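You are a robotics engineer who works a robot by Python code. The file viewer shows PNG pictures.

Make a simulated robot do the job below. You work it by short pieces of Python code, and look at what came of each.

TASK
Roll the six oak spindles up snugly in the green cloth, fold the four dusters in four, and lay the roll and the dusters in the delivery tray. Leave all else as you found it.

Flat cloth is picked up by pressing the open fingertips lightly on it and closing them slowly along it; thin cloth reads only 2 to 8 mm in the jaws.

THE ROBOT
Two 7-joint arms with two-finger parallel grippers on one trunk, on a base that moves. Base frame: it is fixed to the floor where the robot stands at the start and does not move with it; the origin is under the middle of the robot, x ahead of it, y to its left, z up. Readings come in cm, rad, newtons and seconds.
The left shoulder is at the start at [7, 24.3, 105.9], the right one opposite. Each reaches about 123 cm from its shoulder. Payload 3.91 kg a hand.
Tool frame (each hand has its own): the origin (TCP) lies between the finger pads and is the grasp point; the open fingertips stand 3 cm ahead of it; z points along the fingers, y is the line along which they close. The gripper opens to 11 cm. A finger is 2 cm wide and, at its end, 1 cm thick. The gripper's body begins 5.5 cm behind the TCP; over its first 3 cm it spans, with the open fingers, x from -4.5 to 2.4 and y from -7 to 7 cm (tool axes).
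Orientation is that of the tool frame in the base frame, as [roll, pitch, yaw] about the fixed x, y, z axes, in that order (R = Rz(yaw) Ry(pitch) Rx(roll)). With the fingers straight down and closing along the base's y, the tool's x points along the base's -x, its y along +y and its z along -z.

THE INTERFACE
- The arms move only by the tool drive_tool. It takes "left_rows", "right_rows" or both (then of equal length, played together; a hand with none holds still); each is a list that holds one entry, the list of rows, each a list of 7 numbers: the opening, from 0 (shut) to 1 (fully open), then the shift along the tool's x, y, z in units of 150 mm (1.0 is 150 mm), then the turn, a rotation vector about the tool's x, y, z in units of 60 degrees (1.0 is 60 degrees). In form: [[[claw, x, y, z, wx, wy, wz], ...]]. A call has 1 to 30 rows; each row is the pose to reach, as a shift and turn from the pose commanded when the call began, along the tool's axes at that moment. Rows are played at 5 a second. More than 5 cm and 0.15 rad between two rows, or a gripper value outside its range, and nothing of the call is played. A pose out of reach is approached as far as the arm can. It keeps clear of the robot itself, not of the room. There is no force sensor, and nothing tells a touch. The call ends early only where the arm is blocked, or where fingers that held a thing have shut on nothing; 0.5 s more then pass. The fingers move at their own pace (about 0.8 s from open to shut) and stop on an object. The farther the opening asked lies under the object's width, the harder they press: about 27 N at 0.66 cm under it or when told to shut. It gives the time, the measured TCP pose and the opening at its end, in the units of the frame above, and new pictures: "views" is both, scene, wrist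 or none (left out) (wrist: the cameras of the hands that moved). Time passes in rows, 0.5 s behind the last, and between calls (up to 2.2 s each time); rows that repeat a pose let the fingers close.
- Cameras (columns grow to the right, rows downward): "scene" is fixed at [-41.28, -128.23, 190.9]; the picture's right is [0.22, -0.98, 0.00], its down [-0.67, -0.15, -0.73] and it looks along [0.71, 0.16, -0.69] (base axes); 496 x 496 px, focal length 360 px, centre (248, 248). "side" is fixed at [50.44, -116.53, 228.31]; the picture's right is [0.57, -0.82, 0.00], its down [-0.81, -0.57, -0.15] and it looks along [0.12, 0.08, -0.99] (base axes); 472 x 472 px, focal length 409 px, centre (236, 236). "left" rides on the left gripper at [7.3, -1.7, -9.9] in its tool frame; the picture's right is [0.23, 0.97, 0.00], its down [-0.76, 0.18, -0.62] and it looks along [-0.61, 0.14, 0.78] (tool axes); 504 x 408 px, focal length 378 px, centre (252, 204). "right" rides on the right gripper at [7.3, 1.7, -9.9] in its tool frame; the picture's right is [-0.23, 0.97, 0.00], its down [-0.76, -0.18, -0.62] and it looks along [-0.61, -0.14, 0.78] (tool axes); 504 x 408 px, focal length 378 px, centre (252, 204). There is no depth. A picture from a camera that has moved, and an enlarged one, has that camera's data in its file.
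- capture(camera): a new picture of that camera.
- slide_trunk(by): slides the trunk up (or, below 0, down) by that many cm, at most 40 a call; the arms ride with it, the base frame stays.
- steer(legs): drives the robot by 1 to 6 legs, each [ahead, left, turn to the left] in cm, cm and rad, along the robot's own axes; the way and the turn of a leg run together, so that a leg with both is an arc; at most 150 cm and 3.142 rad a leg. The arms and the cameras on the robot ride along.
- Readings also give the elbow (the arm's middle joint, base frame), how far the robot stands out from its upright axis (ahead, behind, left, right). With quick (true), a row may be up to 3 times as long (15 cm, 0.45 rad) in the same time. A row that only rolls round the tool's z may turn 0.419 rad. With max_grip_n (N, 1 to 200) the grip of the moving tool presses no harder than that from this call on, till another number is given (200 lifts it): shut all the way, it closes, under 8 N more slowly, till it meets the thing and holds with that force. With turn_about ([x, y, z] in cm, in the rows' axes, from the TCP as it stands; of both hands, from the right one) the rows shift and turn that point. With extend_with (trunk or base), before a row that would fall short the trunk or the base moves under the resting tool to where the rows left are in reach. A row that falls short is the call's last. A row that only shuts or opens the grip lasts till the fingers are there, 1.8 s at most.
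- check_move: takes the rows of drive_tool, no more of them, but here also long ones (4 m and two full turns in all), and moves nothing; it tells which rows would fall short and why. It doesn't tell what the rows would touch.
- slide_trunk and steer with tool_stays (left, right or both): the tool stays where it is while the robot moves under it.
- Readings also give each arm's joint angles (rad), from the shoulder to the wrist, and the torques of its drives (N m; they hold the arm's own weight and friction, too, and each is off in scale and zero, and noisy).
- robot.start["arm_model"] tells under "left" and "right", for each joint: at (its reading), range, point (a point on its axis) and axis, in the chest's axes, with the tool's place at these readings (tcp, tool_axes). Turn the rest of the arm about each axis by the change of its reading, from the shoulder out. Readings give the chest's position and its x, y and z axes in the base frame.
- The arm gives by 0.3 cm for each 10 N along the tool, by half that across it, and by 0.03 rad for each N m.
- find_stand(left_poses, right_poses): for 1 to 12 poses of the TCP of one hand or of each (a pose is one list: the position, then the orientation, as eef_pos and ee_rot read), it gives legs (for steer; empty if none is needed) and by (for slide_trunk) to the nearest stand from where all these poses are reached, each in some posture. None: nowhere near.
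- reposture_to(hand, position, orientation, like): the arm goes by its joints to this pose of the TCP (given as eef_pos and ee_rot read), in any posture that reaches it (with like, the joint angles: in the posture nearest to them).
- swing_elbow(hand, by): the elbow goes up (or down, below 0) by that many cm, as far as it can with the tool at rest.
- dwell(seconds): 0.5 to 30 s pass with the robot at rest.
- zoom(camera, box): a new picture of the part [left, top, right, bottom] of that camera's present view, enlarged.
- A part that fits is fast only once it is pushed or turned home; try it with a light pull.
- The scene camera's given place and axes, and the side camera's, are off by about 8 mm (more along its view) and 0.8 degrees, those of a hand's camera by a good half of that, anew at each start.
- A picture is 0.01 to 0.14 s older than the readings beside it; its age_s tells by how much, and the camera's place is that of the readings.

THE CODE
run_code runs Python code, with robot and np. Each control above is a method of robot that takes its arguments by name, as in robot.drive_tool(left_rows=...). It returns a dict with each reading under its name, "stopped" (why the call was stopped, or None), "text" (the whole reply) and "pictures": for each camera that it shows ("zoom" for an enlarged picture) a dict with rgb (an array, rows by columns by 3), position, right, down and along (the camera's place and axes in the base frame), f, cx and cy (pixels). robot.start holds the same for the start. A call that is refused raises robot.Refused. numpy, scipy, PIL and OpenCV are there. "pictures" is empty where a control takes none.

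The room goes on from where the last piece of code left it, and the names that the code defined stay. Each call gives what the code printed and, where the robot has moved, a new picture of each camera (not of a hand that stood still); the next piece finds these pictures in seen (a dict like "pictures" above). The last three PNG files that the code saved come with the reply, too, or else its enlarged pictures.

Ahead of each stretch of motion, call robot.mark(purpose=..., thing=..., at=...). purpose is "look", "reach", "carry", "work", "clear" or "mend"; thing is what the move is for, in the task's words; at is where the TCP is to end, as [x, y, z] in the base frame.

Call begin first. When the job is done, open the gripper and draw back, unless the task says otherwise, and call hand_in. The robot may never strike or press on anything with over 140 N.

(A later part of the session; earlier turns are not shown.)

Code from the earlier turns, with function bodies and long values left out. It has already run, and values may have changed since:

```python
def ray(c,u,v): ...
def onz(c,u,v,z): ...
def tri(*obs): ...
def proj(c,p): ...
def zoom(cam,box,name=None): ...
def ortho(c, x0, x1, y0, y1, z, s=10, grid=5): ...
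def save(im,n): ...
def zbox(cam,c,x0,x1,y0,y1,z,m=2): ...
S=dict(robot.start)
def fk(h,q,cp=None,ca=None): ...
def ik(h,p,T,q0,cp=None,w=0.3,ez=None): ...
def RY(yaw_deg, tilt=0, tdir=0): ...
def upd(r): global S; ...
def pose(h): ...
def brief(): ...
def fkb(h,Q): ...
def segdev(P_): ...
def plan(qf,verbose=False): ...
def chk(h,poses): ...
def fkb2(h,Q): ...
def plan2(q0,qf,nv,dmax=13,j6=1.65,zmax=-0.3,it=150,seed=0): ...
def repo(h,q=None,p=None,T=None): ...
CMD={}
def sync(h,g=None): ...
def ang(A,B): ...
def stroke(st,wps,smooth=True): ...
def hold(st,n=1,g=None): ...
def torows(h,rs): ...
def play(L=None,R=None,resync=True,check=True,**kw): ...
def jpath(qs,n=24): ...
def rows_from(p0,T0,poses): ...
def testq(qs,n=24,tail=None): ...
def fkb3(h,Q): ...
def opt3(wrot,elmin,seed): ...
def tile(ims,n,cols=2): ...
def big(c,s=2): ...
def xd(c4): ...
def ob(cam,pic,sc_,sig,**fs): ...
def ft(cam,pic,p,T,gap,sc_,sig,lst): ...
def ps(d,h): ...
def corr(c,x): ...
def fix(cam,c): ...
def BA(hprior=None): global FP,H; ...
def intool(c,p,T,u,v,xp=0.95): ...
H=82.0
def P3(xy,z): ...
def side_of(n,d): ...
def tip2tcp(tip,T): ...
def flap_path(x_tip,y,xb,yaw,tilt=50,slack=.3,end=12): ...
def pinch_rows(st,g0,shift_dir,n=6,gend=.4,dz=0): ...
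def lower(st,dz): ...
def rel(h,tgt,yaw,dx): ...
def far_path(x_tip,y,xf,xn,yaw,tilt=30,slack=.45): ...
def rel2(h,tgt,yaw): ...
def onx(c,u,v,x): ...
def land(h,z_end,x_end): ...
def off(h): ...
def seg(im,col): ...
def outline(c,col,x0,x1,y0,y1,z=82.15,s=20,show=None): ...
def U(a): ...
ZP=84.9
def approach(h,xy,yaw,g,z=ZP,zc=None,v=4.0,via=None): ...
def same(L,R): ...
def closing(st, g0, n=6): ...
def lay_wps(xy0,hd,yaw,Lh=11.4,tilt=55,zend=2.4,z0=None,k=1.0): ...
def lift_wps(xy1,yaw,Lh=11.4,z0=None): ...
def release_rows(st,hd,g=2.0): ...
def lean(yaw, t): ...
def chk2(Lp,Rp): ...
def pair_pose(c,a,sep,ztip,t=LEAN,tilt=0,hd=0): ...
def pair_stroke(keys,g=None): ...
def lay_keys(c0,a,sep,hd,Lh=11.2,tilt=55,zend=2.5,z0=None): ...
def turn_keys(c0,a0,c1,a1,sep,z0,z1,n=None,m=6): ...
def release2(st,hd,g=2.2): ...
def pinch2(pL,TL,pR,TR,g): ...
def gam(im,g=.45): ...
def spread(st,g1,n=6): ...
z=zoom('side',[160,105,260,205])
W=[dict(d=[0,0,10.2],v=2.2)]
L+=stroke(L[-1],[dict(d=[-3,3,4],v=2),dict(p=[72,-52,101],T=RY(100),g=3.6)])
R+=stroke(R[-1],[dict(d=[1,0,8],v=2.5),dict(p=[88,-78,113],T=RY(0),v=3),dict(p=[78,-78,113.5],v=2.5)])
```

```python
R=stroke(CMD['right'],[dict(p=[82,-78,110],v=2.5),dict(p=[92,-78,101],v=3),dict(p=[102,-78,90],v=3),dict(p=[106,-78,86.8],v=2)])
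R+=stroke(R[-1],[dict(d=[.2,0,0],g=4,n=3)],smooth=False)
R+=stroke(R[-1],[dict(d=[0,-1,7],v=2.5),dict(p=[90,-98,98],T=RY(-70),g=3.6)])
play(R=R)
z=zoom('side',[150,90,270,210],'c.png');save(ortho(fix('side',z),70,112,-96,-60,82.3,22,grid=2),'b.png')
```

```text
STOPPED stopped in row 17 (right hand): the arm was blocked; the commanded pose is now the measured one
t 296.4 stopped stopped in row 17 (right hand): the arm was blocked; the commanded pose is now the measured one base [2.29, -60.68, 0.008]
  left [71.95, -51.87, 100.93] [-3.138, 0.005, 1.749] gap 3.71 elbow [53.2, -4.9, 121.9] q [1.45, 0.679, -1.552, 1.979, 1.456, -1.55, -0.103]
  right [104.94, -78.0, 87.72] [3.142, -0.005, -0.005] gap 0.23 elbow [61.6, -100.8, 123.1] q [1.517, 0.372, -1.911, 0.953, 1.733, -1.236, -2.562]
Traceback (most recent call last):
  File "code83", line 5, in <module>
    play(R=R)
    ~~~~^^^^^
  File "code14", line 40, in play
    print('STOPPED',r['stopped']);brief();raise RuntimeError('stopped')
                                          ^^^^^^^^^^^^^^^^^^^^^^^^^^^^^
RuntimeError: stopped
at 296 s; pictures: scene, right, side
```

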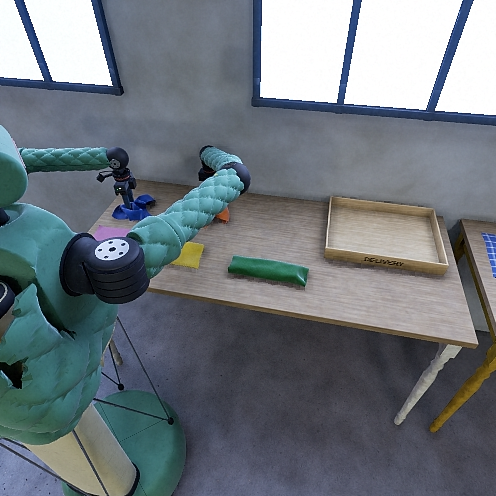

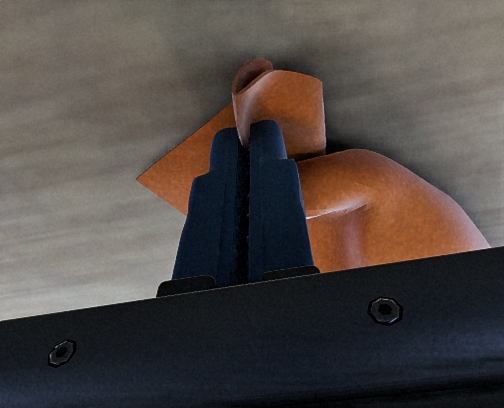

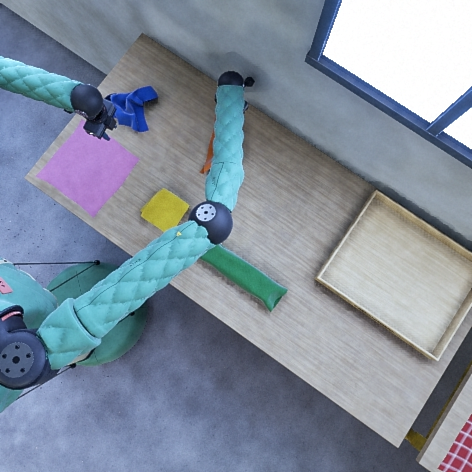

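```python
print(S['right_joint torques'],S['chest axes'][0])
sync('right',0)
R=stroke(CMD['right'],[dict(d=[-1.2,0,-.3],n=2),dict(d=[-.4,0,0],g=4,n=3)],smooth=False)
R+=stroke(R[-1],[dict(d=[-1.5,-1,7],v=2.5),dict(p=[88,-98,98],T=RY(-70),g=3.6)])
play(R=R);print(S['right_joint torques'])
z=zoom('side',[150,90,270,210],'c.png');save(ortho(fix('side',z),70,112,-96,-60,82.3,22,grid=2),'b.png')
```

```text
[57.26, -0.73, 15.01, -4.23, 0.06, -0.15, 0.06] [0.9999, 0.0106, -0.012]
right at [ 87.88 -98.13  98.  ] err [-0.12 -0.13  0.  ] rot err [0.004, -0.005, -0.0] gap 3.71 elbow [46.6, -124.5, 132.4] t 300.7
[43.73, -5.31, 18.39, -3.79, 0.25, -0.22, -0.07]
at 301 s; pictures: scene, right, side, c.png, b.png
```

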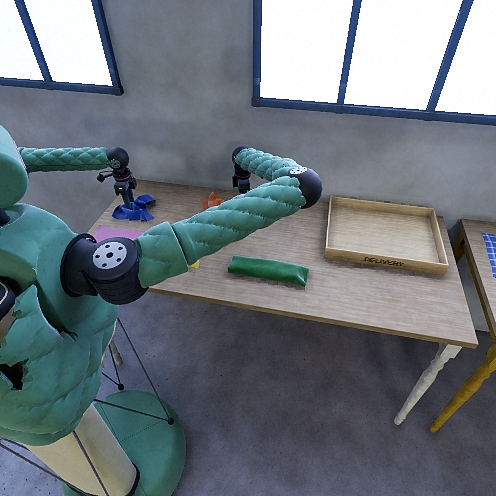

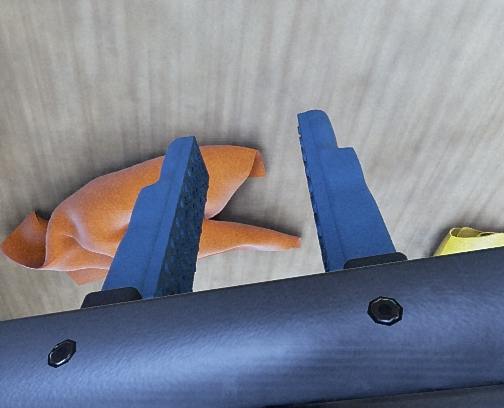

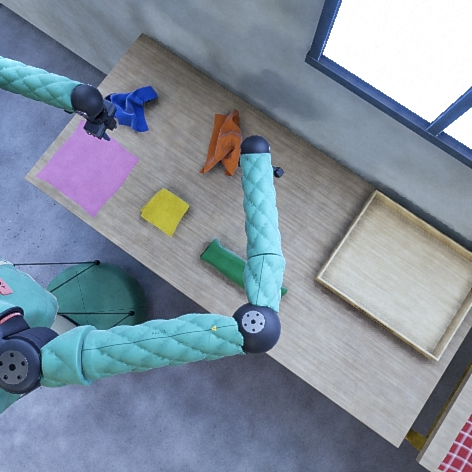

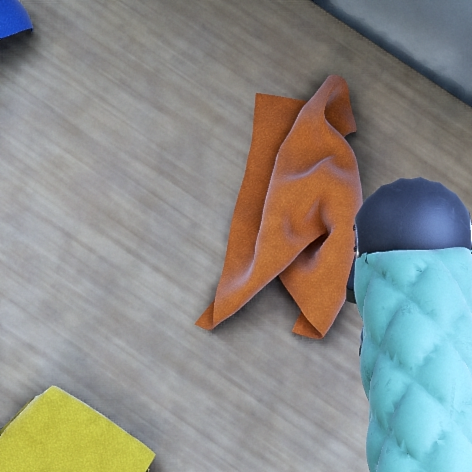

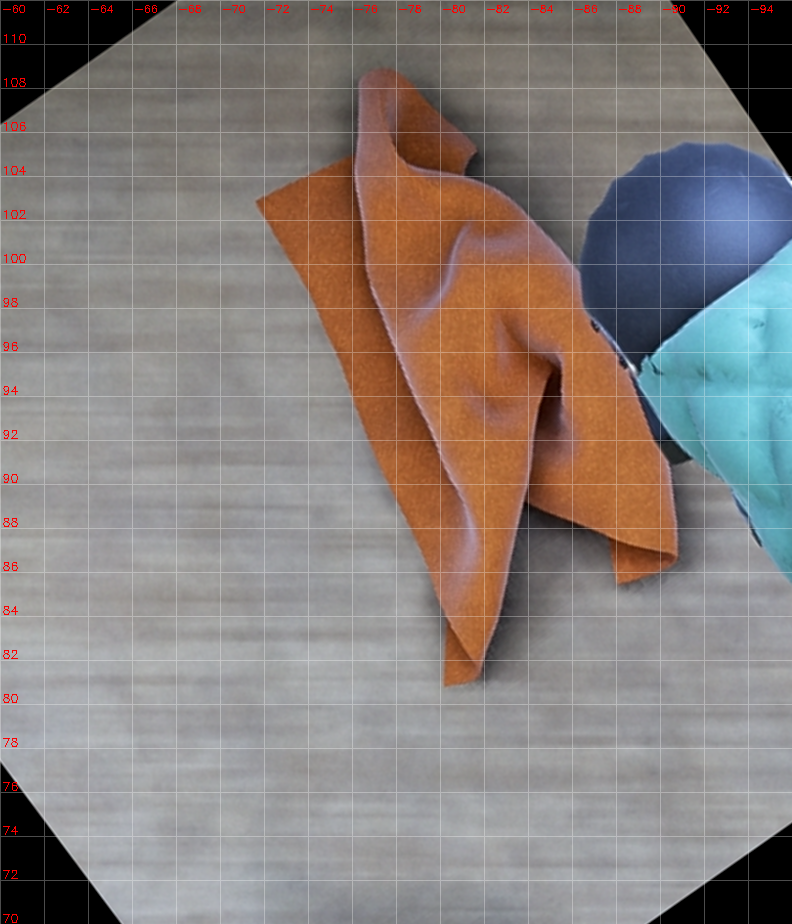

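```python
HP=np.array([[sx,sy,sz] for sx in(-4.5,2.4) for sy in(-7,7) for sz in(-5.5,-8.5)]+[[9.5,sy,sz] for sy in(-3.7,3.7) for sz in(-8,-13)]+[[sx,sy,-19] for sx in(-5,5) for sy in(-5,5)]+[[0,0,-24]])
def guard(rs,h):
    for i,(p,T,g) in enumerate(rs):
        w=p+HP@T.T;f=p+np.array([[sx,sy*(g/2+t),sz] for sx in(-1,1) for sy in(-1,1) for t,sz in((1.05,2.8),(0,3),(1.5,.3),(1.5,-3))])@T.T
        if max(w[:,0].max(),f[:,0].max())>112.5: raise RuntimeError(f'{h} row {i}: wall')
        if w[:,2].min()<83 or f[:,2].min()<81.55: raise RuntimeError(f'{h} row {i}: table {w[:,2].min():.1f} {f[:,2].min():.1f}')
        for q in np.vstack([w,f]):
            if 71.8<q[0]<111.2 and -185.3<q[1]<-135.8 and q[2]<88.9 and not(73.9<q[0]<109.2 and -183.2<q[1]<-137.9 and q[2]>82.3): raise RuntimeError(f'{h} row {i}: tray {q}')
_play=play
def play(L=None,R=None,**kw):
    if L:guard(L,'left')
    if R:guard(R,'right')
    return _play(L=L,R=R,**kw)
zoom('side',[190,150,230,190],'a.png');zoom('right',[190,130,330,280],'b.png');zoom('side',[205,100,255,150],'c.png')
```

```text
at 301 s; pictures: a.png, b.png, c.png
```

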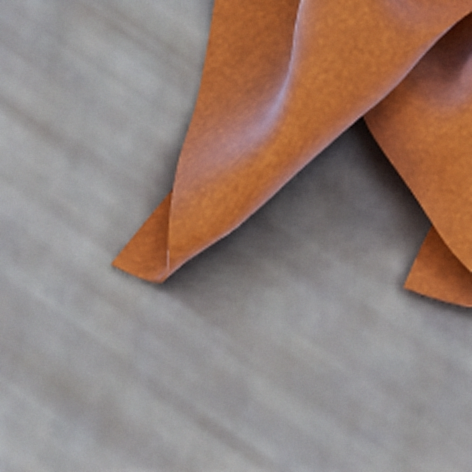

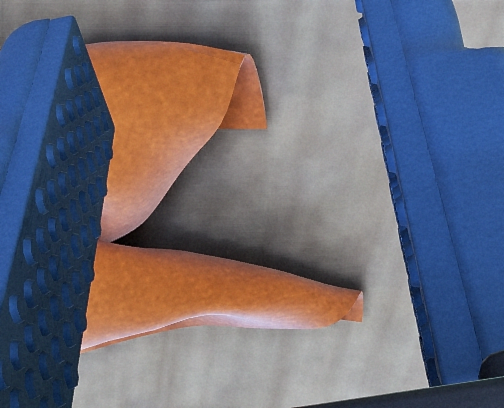

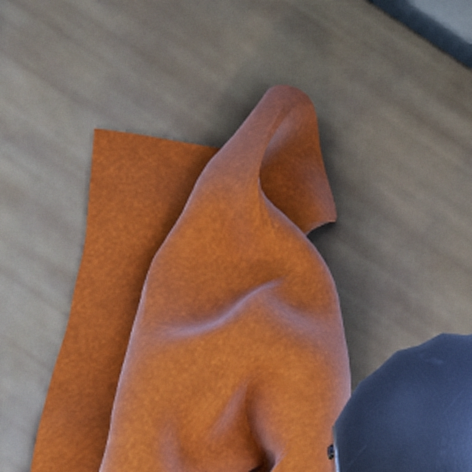

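```python
k1=np.array([100.6,-74.1]);k2=np.array([82.9,-81.2])
TL=lean(184,10);TR=RY(-68.5)
pL=tip2tcp(P3(k2,82.25),TL);pR=P3(k1,ZP)
robot.mark(purpose='mend',thing='orange duster: take it by two corners',at=list(pR))
L=stroke(CMD['left'],[dict(p=pL+[-4,6,8],T=TL,g=5,n=12),dict(p=pL+[0,0,5],n=2),dict(p=pL+[0,0,3.2],n=2)])
R=stroke(CMD['right'],[dict(p=pR+[0,-2,8],T=TR,g=3.4,n=8),dict(p=pR+[0,0,3],n=3)])
play(L=L,R=R)
l=robot.capture(camera='left')['pictures']['left'];r=robot.capture(camera='right')['pictures']['right']
tile([ortho(fix('left',l),77,91,-88,-74,82.5,35,grid=1),ortho(fix('right',r),93,107,-81,-67,82.1,35,grid=1)],'a.png')
```

```text
left at [ 82.44 -81.28  88.41] err [ 0.06 -0.04  0.01] rot err [0.005, 0.002, 0.001] gap 4.99 elbow [61.4, -34.3, 112.1] t 304.6
right at [100.62 -74.17  87.78] err [ 0.02 -0.07 -0.12] rot err [-0.001, 0.007, 0.002] gap 3.42 elbow [61.4, -101.8, 124.9] t 304.6
at 305 s; pictures: scene, right, left, side, a.png
```

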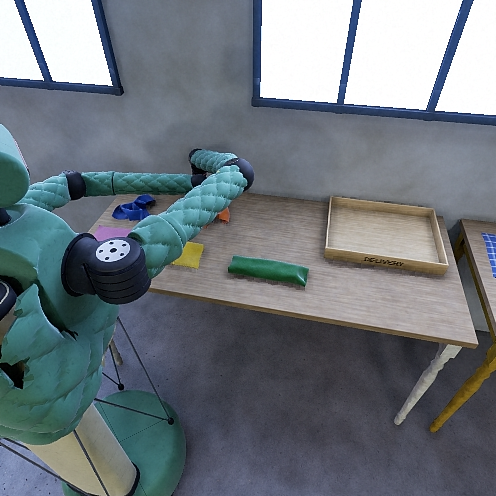

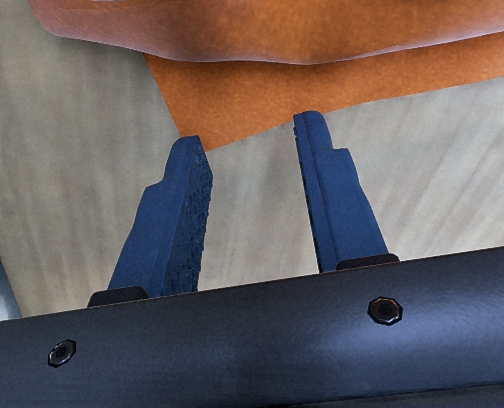

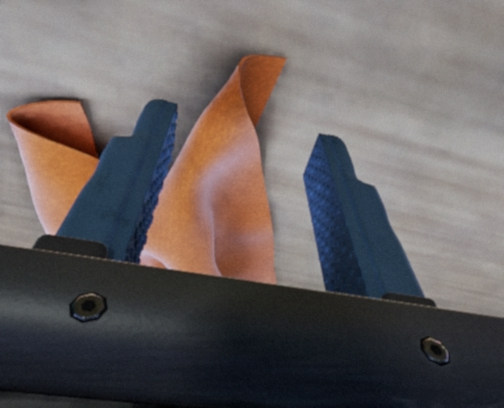

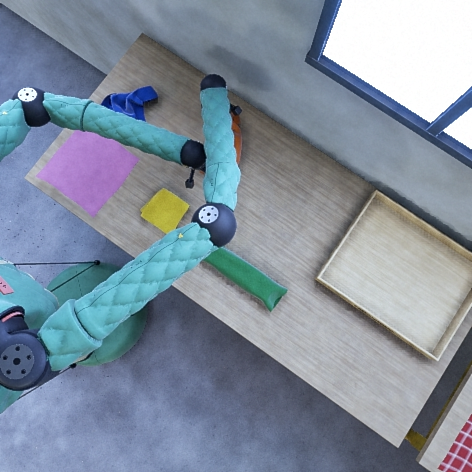

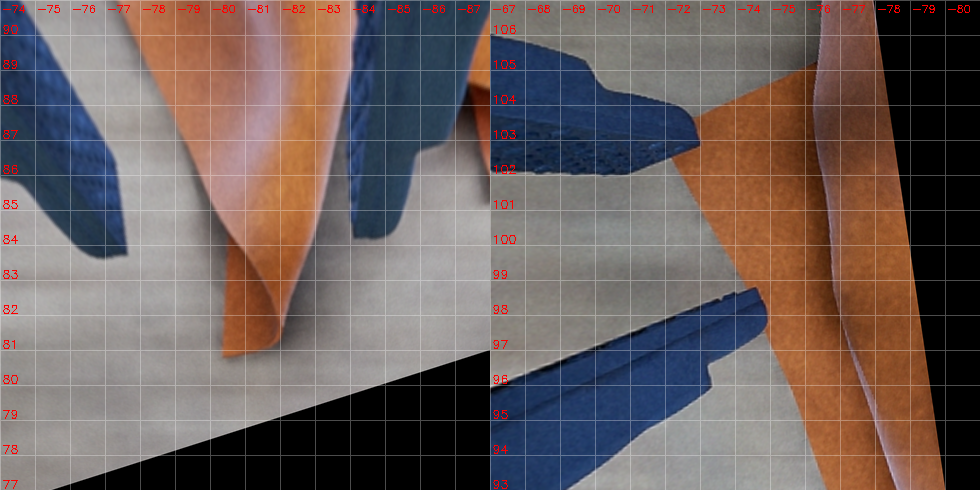

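```python
k1=np.array([100.85,-74.45]);k2=np.array([82.7,-81.3]);TR=RY(-63)
pL=tip2tcp(P3(k2,82.3),TL);pR=P3(k1,ZP)
L=stroke(CMD['left'],[dict(p=pL,T=TL,v=.9)]);R=stroke(CMD['right'],[dict(p=pR,T=TR,v=.8)]);L,R=same(L,R)
L+=[(L[-1][0],TL,5*(1-i/6)) for i in range(1,7)];R+=[(R[-1][0],TR,3.4*(1-i/6)) for i in range(1,7)]
play(L=L,R=R,resync=False)
assert S['left_finger_gap']>.1 and S['right_finger_gap']>.1
robot.mark(purpose='mend',thing='orange duster: hang it and lay it flat',at=[78,-88,112])
c0=(k1+k2)/2;a0=np.degrees(np.arctan2(*(k2-k1)[::-1]))%360;d0=np.linalg.norm(k1-k2);print(a0,d0)
WL=[dict(d=[0,0,3],n=2)];WR=[dict(d=[0,0,3],n=2)]
for f in np.linspace(0,1,9)[1:]:
    c=c0+(np.array([80,-78])-c0)*f;a=a0+(90-a0)*f;z=85.3+(110-85.3)*min(1,f*1.35);d=d0+(18.8-d0)*min(1,3*f)
    T1=lean(184+(90-184)*f,10*(1-f));T2=RY(-63+(-180+63)*f)
    WL.append(dict(p=tip2tcp(P3(c+d/2*U(a),z),T1),T=T1,n=2.1));WR.append(dict(p=tip2tcp(P3(c-d/2*U(a),z),T2),T=T2,n=2.1))
play(L=stroke(CMD['left'],WL),R=stroke(CMD['right'],WR))
zoom('scene',[130,160,250,280],'b.png')
```

```text
left at [ 82.2  -81.4   85.33] err [ 0.02 -0.06  0.08] rot err [-0.006, 0.003, 0.001] gap 0.72 elbow [60.9, -34.5, 110.2] t 317.8
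right at [100.82 -74.37  85.22] err [-0.03  0.08  0.32] rot err [0.002, -0.003, -0.001] gap 0.46 elbow [61.4, -101.3, 123.4] t 317.8
200.67703160283543 19.39961339820976
left at [ 79.95 -68.45 112.95] err [-0.05  0.15 -0.05] rot err [-0.007, 0.0, 0.003] gap 0.2 elbow [61.5, -21.4, 126.4] t 322.4
right at [ 79.8  -87.32 112.98] err [-0.2   0.08 -0.02] rot err [-0.006, -0.003, 0.0] gap 0.26 elbow [45.1, -122.9, 143.1] t 322.4
at 323 s; pictures: scene, right, left, side, b.png
```

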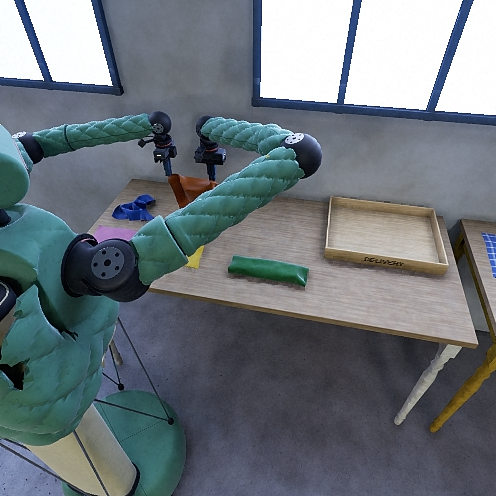

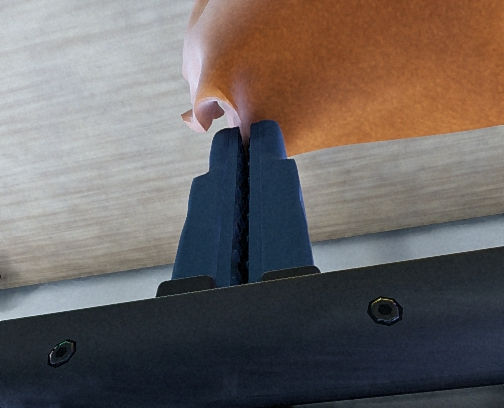

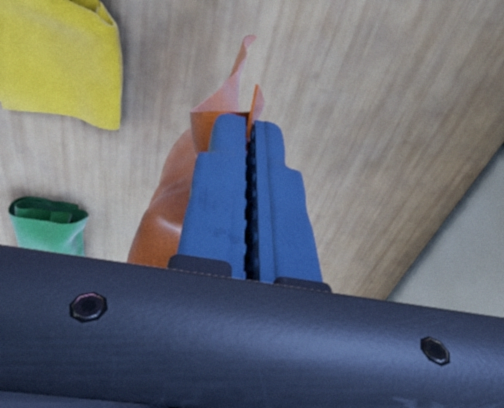

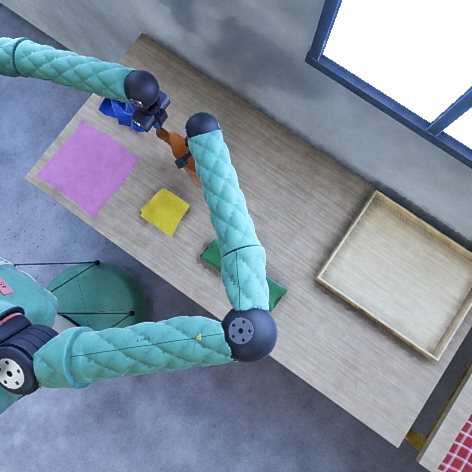

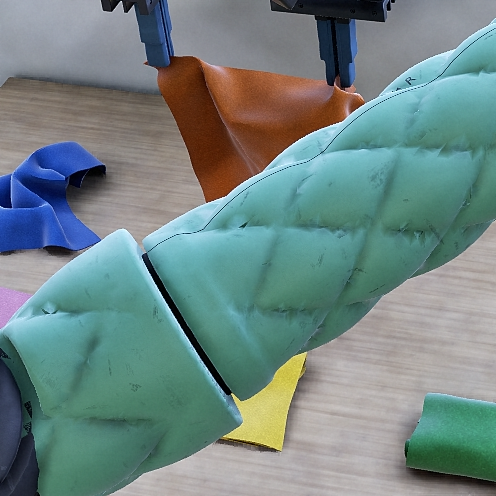

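```python
def flat_lay(yl,yr,xs,zs,ns,TL,TR):
    WL=[dict(p=[x,yl,z+3],T=TL,n=n) for x,z,n in zip(xs,zs,ns)];WR=[dict(p=[x,yr,z+3],T=TR,n=n) for x,z,n in zip(xs,zs,ns)]
    return stroke(CMD['left'],WL),stroke(CMD['right'],WR)
L,R=flat_lay(-68.0,-88.2,[73.5,73.5,77.5,88,97,102],[110.5,109.5,106.2,96,87,82.9],[3,1.5,2,4.5,4,3],RY(90),RY(180))
play(L=L,R=R)
z=zoom('side',[150,90,270,210],'c.png')
```

```text
left at [101.99 -68.08  85.92] err [-0.01 -0.08  0.02] rot err [0.0, 0.002, -0.005] gap 0.2 elbow [62.1, -36.9, 114.4] t 329.9
right at [102.   -88.12  85.9 ] err [0.   0.08 0.  ] rot err [0.007, -0.002, 0.004] gap 0.26 elbow [59.0, -107.8, 126.0] t 329.9
at 330 s; pictures: scene, right, left, side, c.png
```

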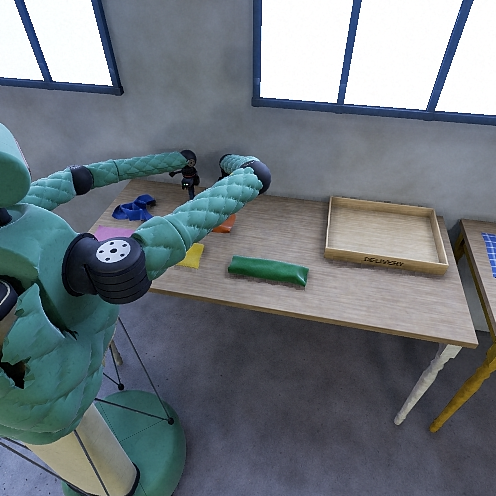

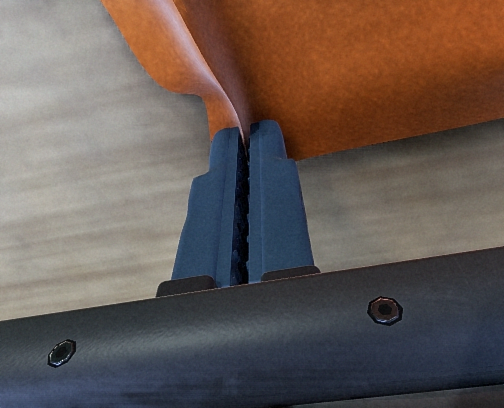

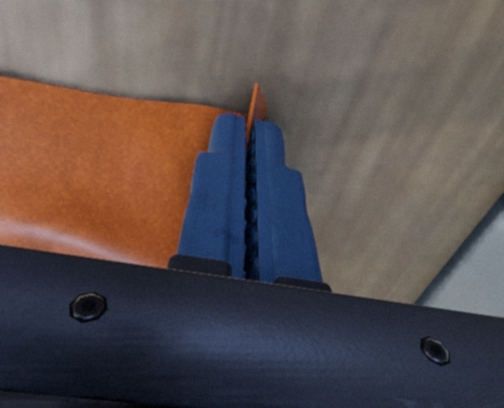

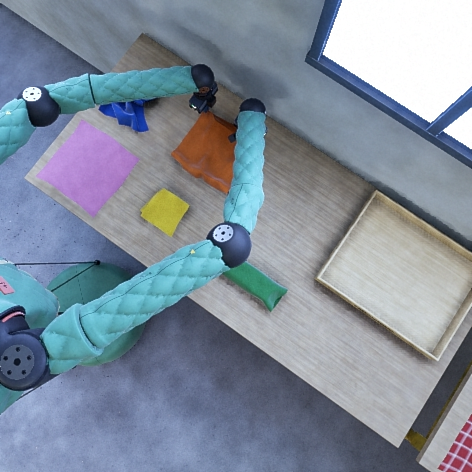

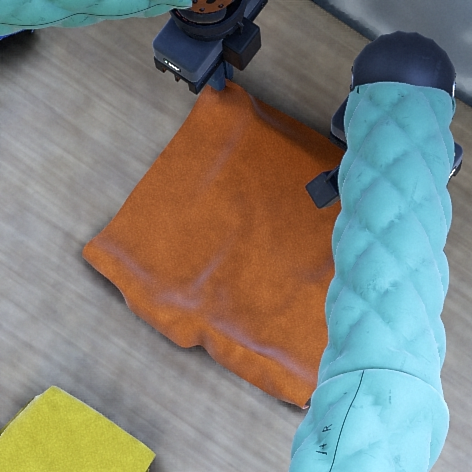

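```python
L=stroke(CMD['left'],[dict(p=[102.5,-67.8,85.35],v=.5)]);R=stroke(CMD['right'],[dict(p=[102.5,-88.3,85.0],v=.5)]);L,R=same(L,R)
L+=stroke(L[-1],[dict(d=[1.2,0,0],g=3,n=6)],smooth=False);R+=stroke(R[-1],[dict(d=[0,-2.1,0],g=3.8,n=6)],smooth=False)
L+=stroke(L[-1],[dict(d=[0,0,4],v=2),dict(p=[90,-60,93],g=4.5,n=7)]);R+=stroke(R[-1],[dict(d=[0,0,4],v=2),dict(p=[88,-99,94],T=RY(-90),g=4.5)])
play(L=L,R=R)
z=zoom('side',[150,90,270,210],'c.png');O1=outline(fix('side',z),'orange',72,110,-96,-60,show='b.png')
```

```text
left at [ 90.01 -60.    92.94] err [ 0.01  0.   -0.06] rot err [0.005, -0.005, -0.0] gap 4.58 elbow [59.8, -19.1, 117.2] t 335.6
right at [ 88.02 -98.94  94.06] err [0.02 0.06 0.06] rot err [-0.002, -0.002, -0.005] gap 4.41 elbow [47.2, -124.0, 131.5] t 335.6
orange centre [ 90.52 -79.68] area 622.7 rect 27.8 26.8 ang 1.9 corners FL,FR,NR,NL [104.42 -66.33] [103.67 -91.78] [ 78.12 -93.67] [ 80.53 -67.58]
at 336 s; pictures: scene, right, left, side, c.png, b.png
```

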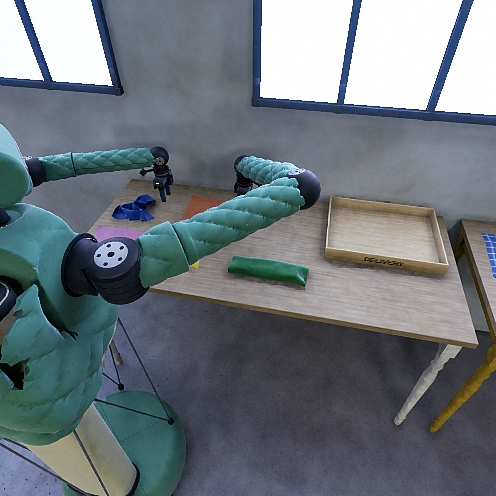

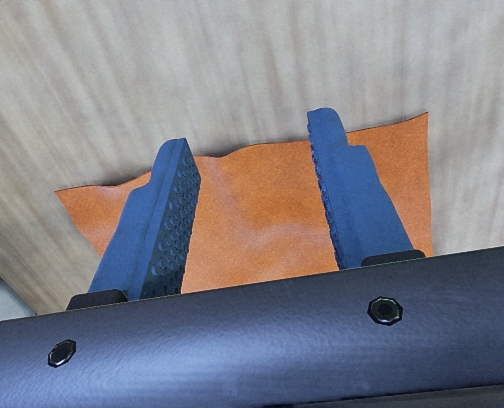

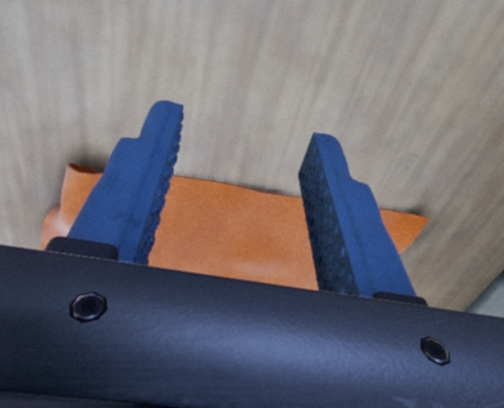

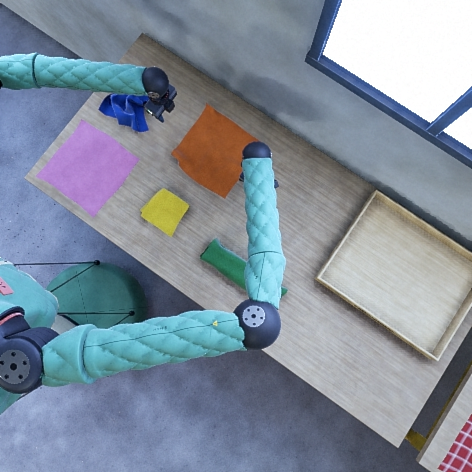

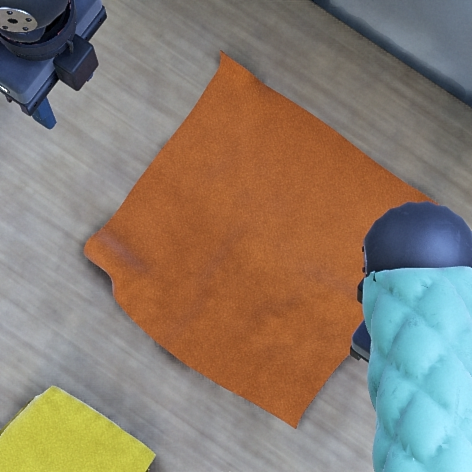

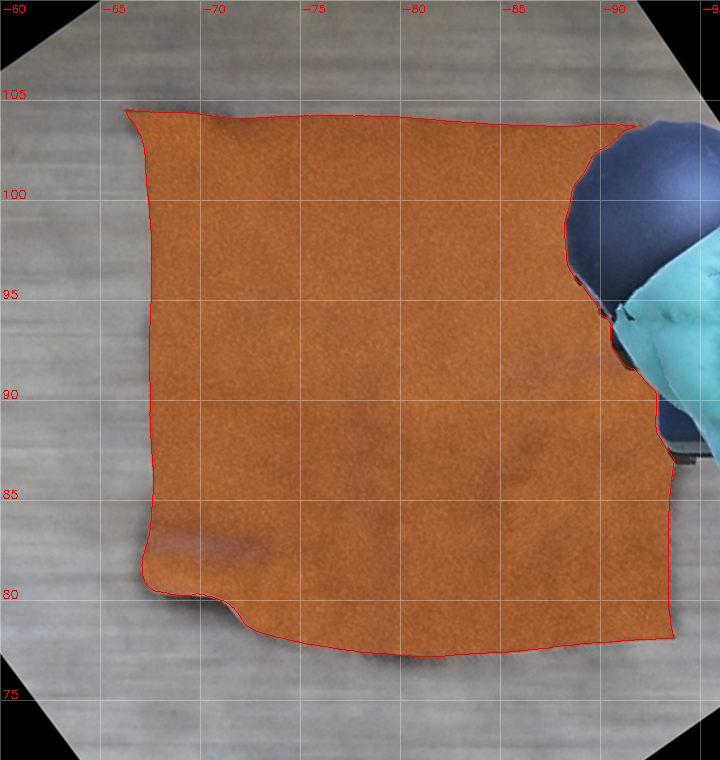

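```python
pl=np.array([91.3,-70.2]);pr=np.array([91.3,-90.6])
robot.mark(purpose='reach',thing='orange duster',at=list(P3(pr,ZP)))
L=stroke(CMD['left'],[dict(p=P3(pl,88.3),T=RY(90),v=3.5),dict(p=P3(pl,86.3),v=1.4)]);R=stroke(CMD['right'],[dict(p=P3(pr,88.3),T=RY(-90),v=3.5),dict(p=P3(pr,86.3),v=1.4)])
play(L=L,R=R)
def pinch2(pL,TL,pR,TR,g,n=6):
    L=stroke(CMD['left'],[dict(p=pL,T=TL,v=.7)]);R=stroke(CMD['right'],[dict(p=pR,T=TR,v=.7)]);L,R=same(L,R)
    def cl(st): return [(st[0],st[1],g*(1-i/n)) for i in range(1,n+1)]
    play(L=L+cl(L[-1]),R=R+cl(R[-1]),resync=False)
robot.mark(purpose='work',thing='orange duster: first fold',at=[84,-90,86])
pinch2(P3(pl,ZP),RY(90),P3(pr,ZP),RY(-90),4.5)
ql=np.array([99.5,-68.6]);qr=np.array([99.5,-89.7])
L=stroke(CMD['left'],lift_wps(ql,90,Lh=12.2));R=stroke(CMD['right'],lift_wps(qr,-90,Lh=12.2))
play(L=L,R=R)
tile([zoom('right',[150,0,350,162])['rgb'],zoom('left',[150,0,350,162])['rgb']],'a.png');zoom('scene',[170,170,260,260],'b.png')
```

```text
left at [ 91.31 -70.15  86.35] err [0.01 0.05 0.05] rot err [-0.002, 0.002, 0.003] gap 4.58 elbow [61.5, -29.4, 114.0] t 337.3
right at [ 91.23 -90.58  86.26] err [-0.07  0.02 -0.04] rot err [-0.0, 0.004, 0.002] gap 4.41 elbow [53.5, -117.1, 127.7] t 337.3
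left at [ 91.29 -70.34  85.17] err [-0.01 -0.14  0.27] rot err [0.003, 0.002, 0.001] gap 0.23 elbow [61.4, -30.0, 113.3] t 341.3
right at [ 91.37 -90.56  85.13] err [0.07 0.04 0.23] rot err [-0.005, 0.001, 0.002] gap 0.23 elbow [53.8, -116.8, 126.9] t 341.3
left at [ 99.53 -68.67  99.09] err [ 0.03 -0.07 -0.01] rot err [0.002, 0.0, 0.001] gap 0.23 elbow [63.1, -32.6, 120.7] t 343.9
right at [ 99.51 -89.64  99.13] err [0.01 0.06 0.03] rot err [-0.002, -0.0, 0.002] gap 0.23 elbow [55.9, -113.2, 132.1] t 343.9
at 345 s; pictures: scene, right, left, side, a.png, b.png
```

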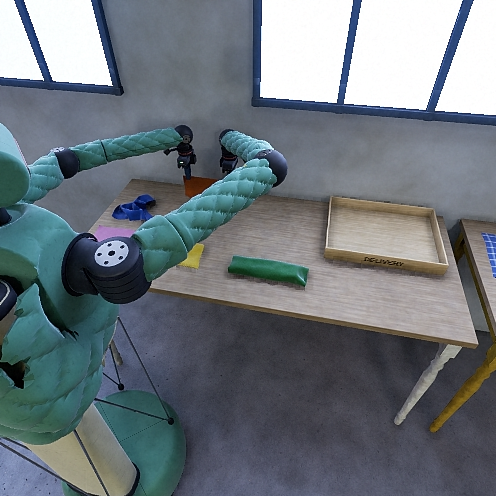

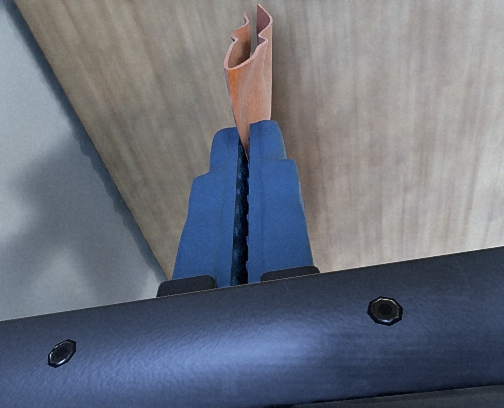

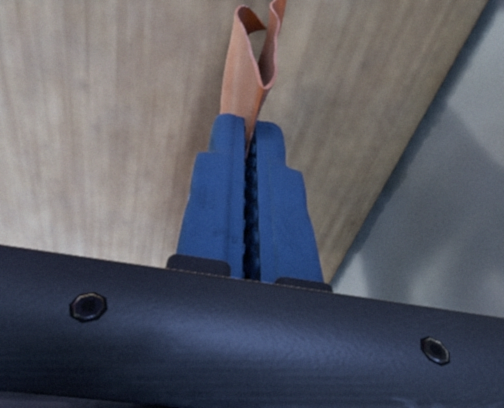

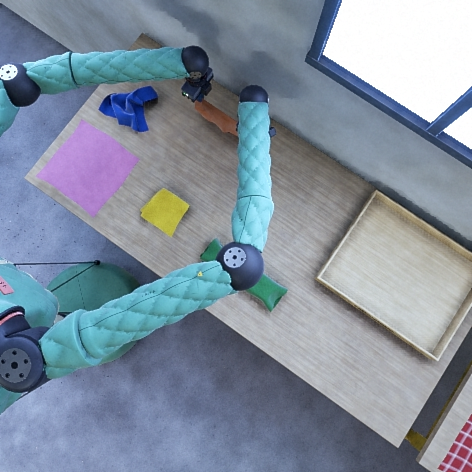

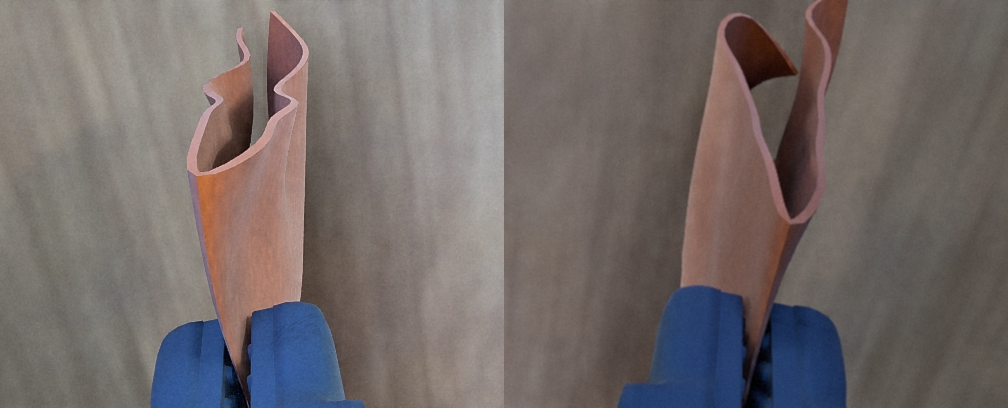

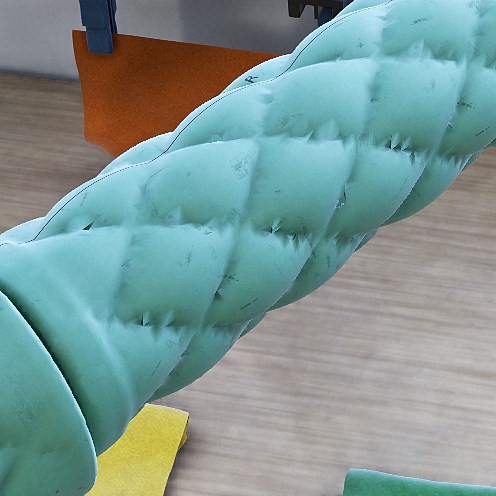

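```python
def lay_wps2(xy0,hd,yaw,Lh=11.6,tilt=52,zend=2.4):
    u=U(hd);W=[]
    for s,z,f,n in((2,Lh,.08,1.6),(6.5,Lh-1.9,.28,2.4),(10.5,Lh*.55,.55,2.4),(14,zend+1.3,.85,2.4),(16.5,zend,1,2)):
        T=RY(yaw,tilt*f,hd);W.append(dict(p=tip2tcp(P3(xy0+s*u,H+z),T),T=T,n=n))
    return W
L=stroke(CMD['left'],lay_wps2(ql+[1,0],180,90));R=stroke(CMD['right'],lay_wps2(qr+[1,0],180,-90))
play(L=L+release_rows(L[-1],180),R=R+release_rows(R[-1],180))
z=zoom('side',[165,100,265,200],'a.png')
O2=outline(fix('side',z),'orange',78,102,-96,-62,z=82.25,s=28,show='c.png')
```

```text
left at [ 76.67 -68.58  90.69] err [-0.07  0.02  0.04] rot err [-0.002, 0.005, -0.002] gap 1.97 elbow [59.3, -19.5, 114.4] t 349.8
right at [ 76.74 -89.71  90.67] err [ 0.   -0.01  0.02] rot err [0.005, -0.002, -0.003] gap 2.0 elbow [40.1, -129.8, 124.2] t 349.8
orange centre [ 88.5  -79.05] area 344.5 rect 27.9 13.5 ang -0.9 corners FL,FR,NR,NL [ 95.34 -64.88] [ 94.91 -91.91] [ 82.16 -92.3 ] [ 82.45 -65.59]
at 350 s; pictures: scene, right, left, side, a.png, c.png
```

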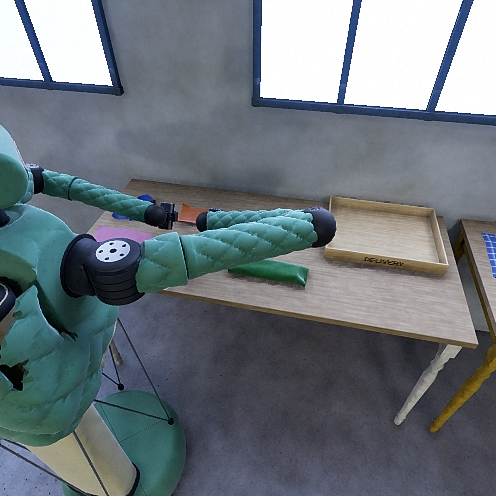

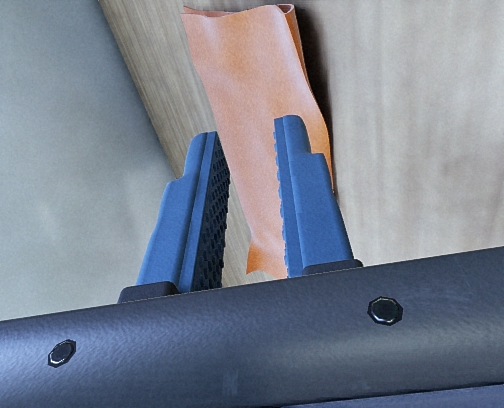

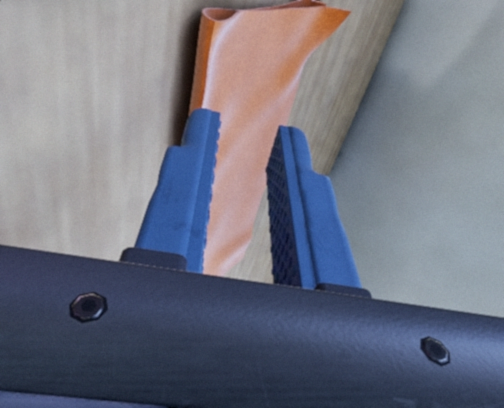

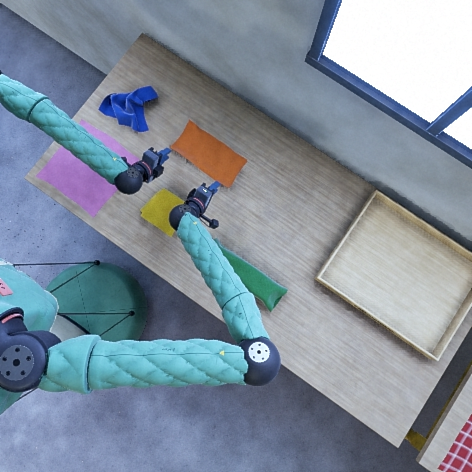

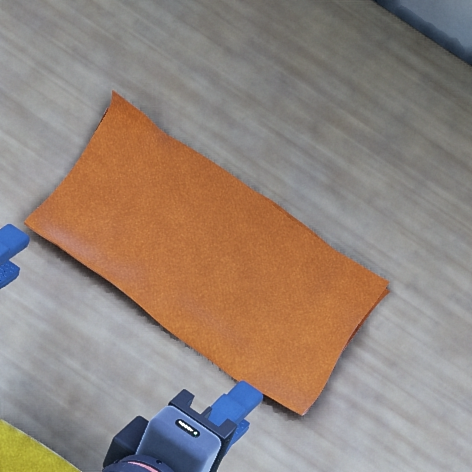

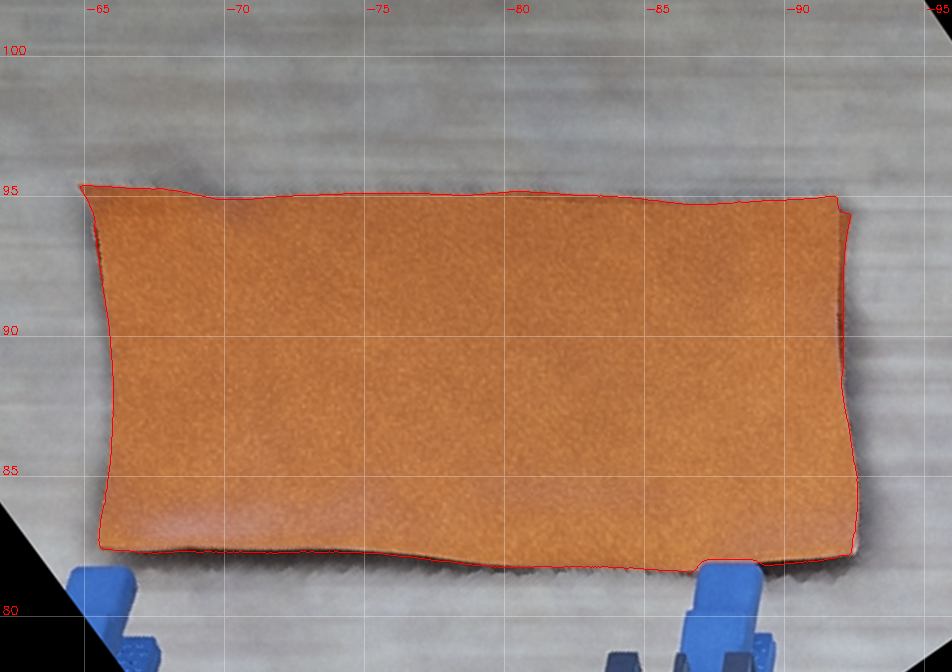

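```python
c2=np.array([88.35,-78.9]);a2=180.0;sep=10.7
robot.mark(purpose='work',thing='orange duster: bare the lower edge for the second fold',at=[94,-78.9,85])
(pL,TL),(pR,TR)=pair_pose(c2,a2,sep,82.2)
L=stroke(CMD['left'],[dict(p=pL+[-3,3,5],T=TL,g=5,n=15),dict(p=pL+[0,0,2.2],n=3)])
R=stroke(CMD['right'],[dict(p=pR+[1.5,-4,5],T=TR,g=5,n=15),dict(p=pR+[0,0,1.8],n=3)])
play(L=L,R=R)
r=robot.capture(camera='right')['pictures']['right'];im0=ortho(fix('right',r),88,102,-86,-72,82.2,35,grid=1)
R=stroke(CMD['right'],[dict(p=pR+[0,0,.05],T=TR,v=.7)]);R+=stroke(R[-1],[dict(d=[-1.2,0,0],n=3)],smooth=False)+hold((R[-1][0]+[-1.2,0,0],TR,5),1)
L=hold(CMD['left'],len(R)-1);L+=stroke(L[-1],[dict(p=pL+[-.1,0,-.05],T=TL,v=1)])
R+=hold(R[-1],len(L)-len(R));R+=stroke(R[-1],[dict(d=[0,0,.9],n=1),dict(d=[1.4,0,0],n=1.5)])
play(L=L,R=R,resync=False)
l=robot.capture(camera='left')['pictures']['left'];r=robot.capture(camera='right')['pictures']['right']
tile([ortho(fix('left',l),76,90,-86,-72,82.3,35,grid=1),im0,ortho(fix('right',r),88,102,-86,-72,82.2,35,grid=1)],'a.png',3)
```

```text
left at [ 82.69 -78.88  87.39] err [0.11 0.02 0.02] rot err [0.002, -0.0, -0.0] gap 5.08 elbow [56.0, -34.8, 99.4] t 354.2
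right at [ 94.16 -78.88  86.81] err [ 0.04  0.02 -0.16] rot err [-0.002, 0.003, 0.0] gap 4.99 elbow [59.6, -106.5, 127.7] t 354.2
left at [ 82.44 -79.01  85.31] err [-0.04 -0.11  0.19] rot err [0.0, -0.0, -0.0] gap 4.96 elbow [55.4, -34.9, 98.3] t 358.1
right at [ 94.25 -78.93  86.22] err [-0.07 -0.03  0.1 ] rot err [0.002, -0.004, -0.0] gap 4.99 elbow [59.6, -106.5, 127.3] t 358.1
at 358 s; pictures: scene, right, left, side, a.png
```

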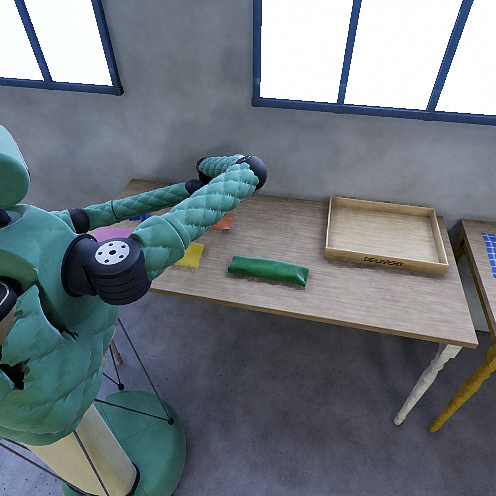

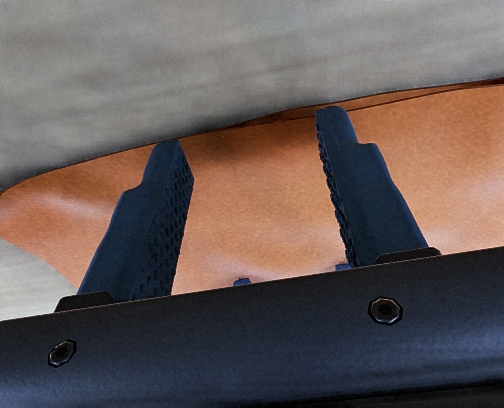

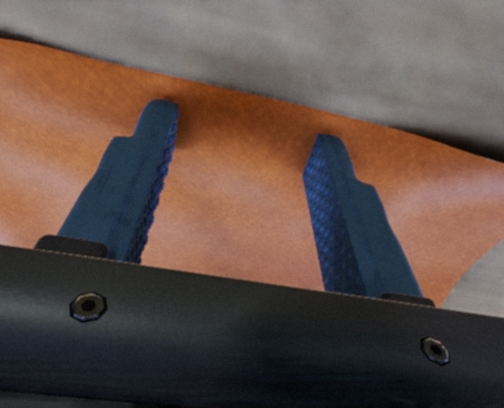

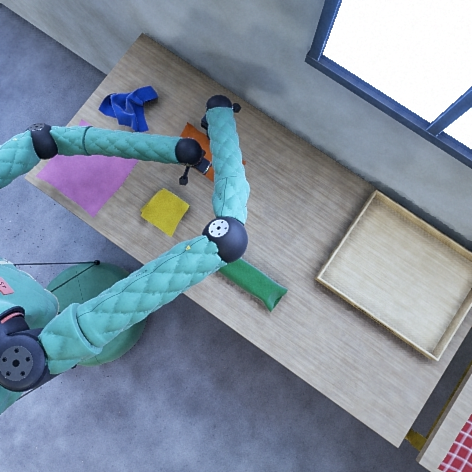

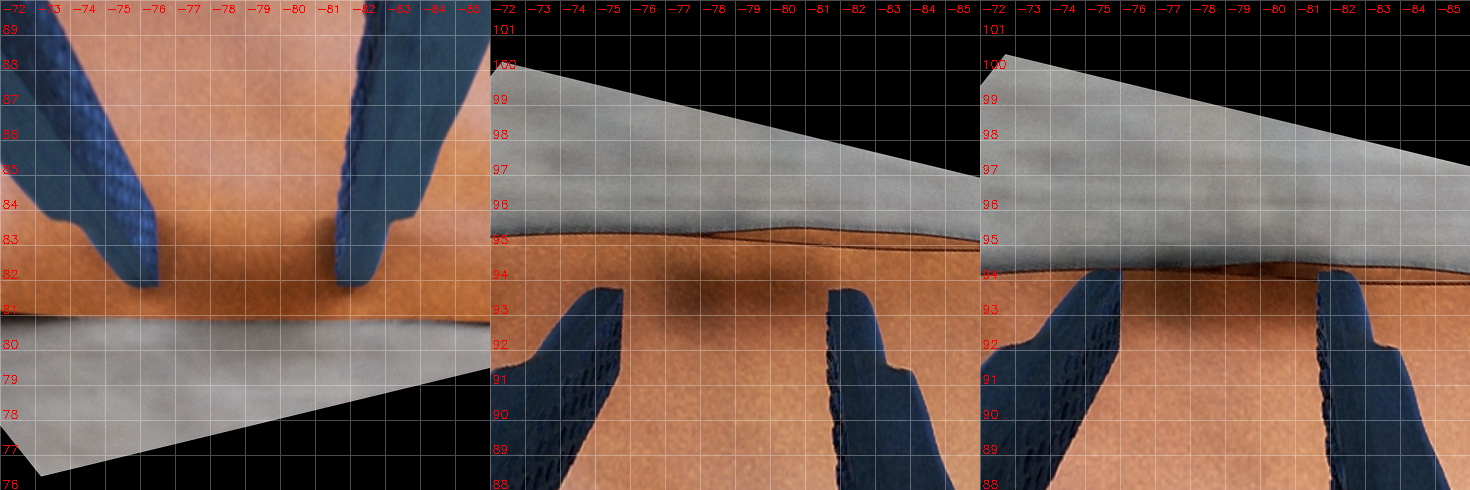

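```python
c2=np.array([87.75,-78.9]);sep=9.7
(pL,TL),(pR,TR)=pair_pose(c2,a2,sep,82.1)
robot.mark(purpose='work',thing='orange duster: second fold',at=[84,-84,86])
R=stroke(CMD['right'],[dict(p=pR+[0,0,.9],T=TR,v=1.2),dict(p=pR,v=.6)]);L=stroke(CMD['left'],[dict(p=pL,T=TL,n=len(R)-2)]);L,R=same(L,R)
L+=[(pL,TL,5*(1-i/6)) for i in range(1,7)];R+=[(pR,TR,5*(1-i/6)) for i in range(1,7)]
play(L=L,R=R,resync=False)
tile([gam(zoom('right',[150,20,350,182])['rgb'],.6),gam(zoom('left',[150,20,350,182])['rgb'],.6)],'a.png')
```

```text
left at [ 82.43 -79.03  85.31] err [-0.05 -0.13  0.24] rot err [-0.009, -0.001, -0.003] gap 0.67 elbow [55.3, -34.9, 98.3] t 366.5
right at [ 93.   -78.92  85.34] err [-0.02 -0.02  0.27] rot err [0.0, -0.004, -0.0] gap 0.26 elbow [59.4, -106.9, 127.2] t 366.5
at 367 s; pictures: scene, right, left, side, a.png
```

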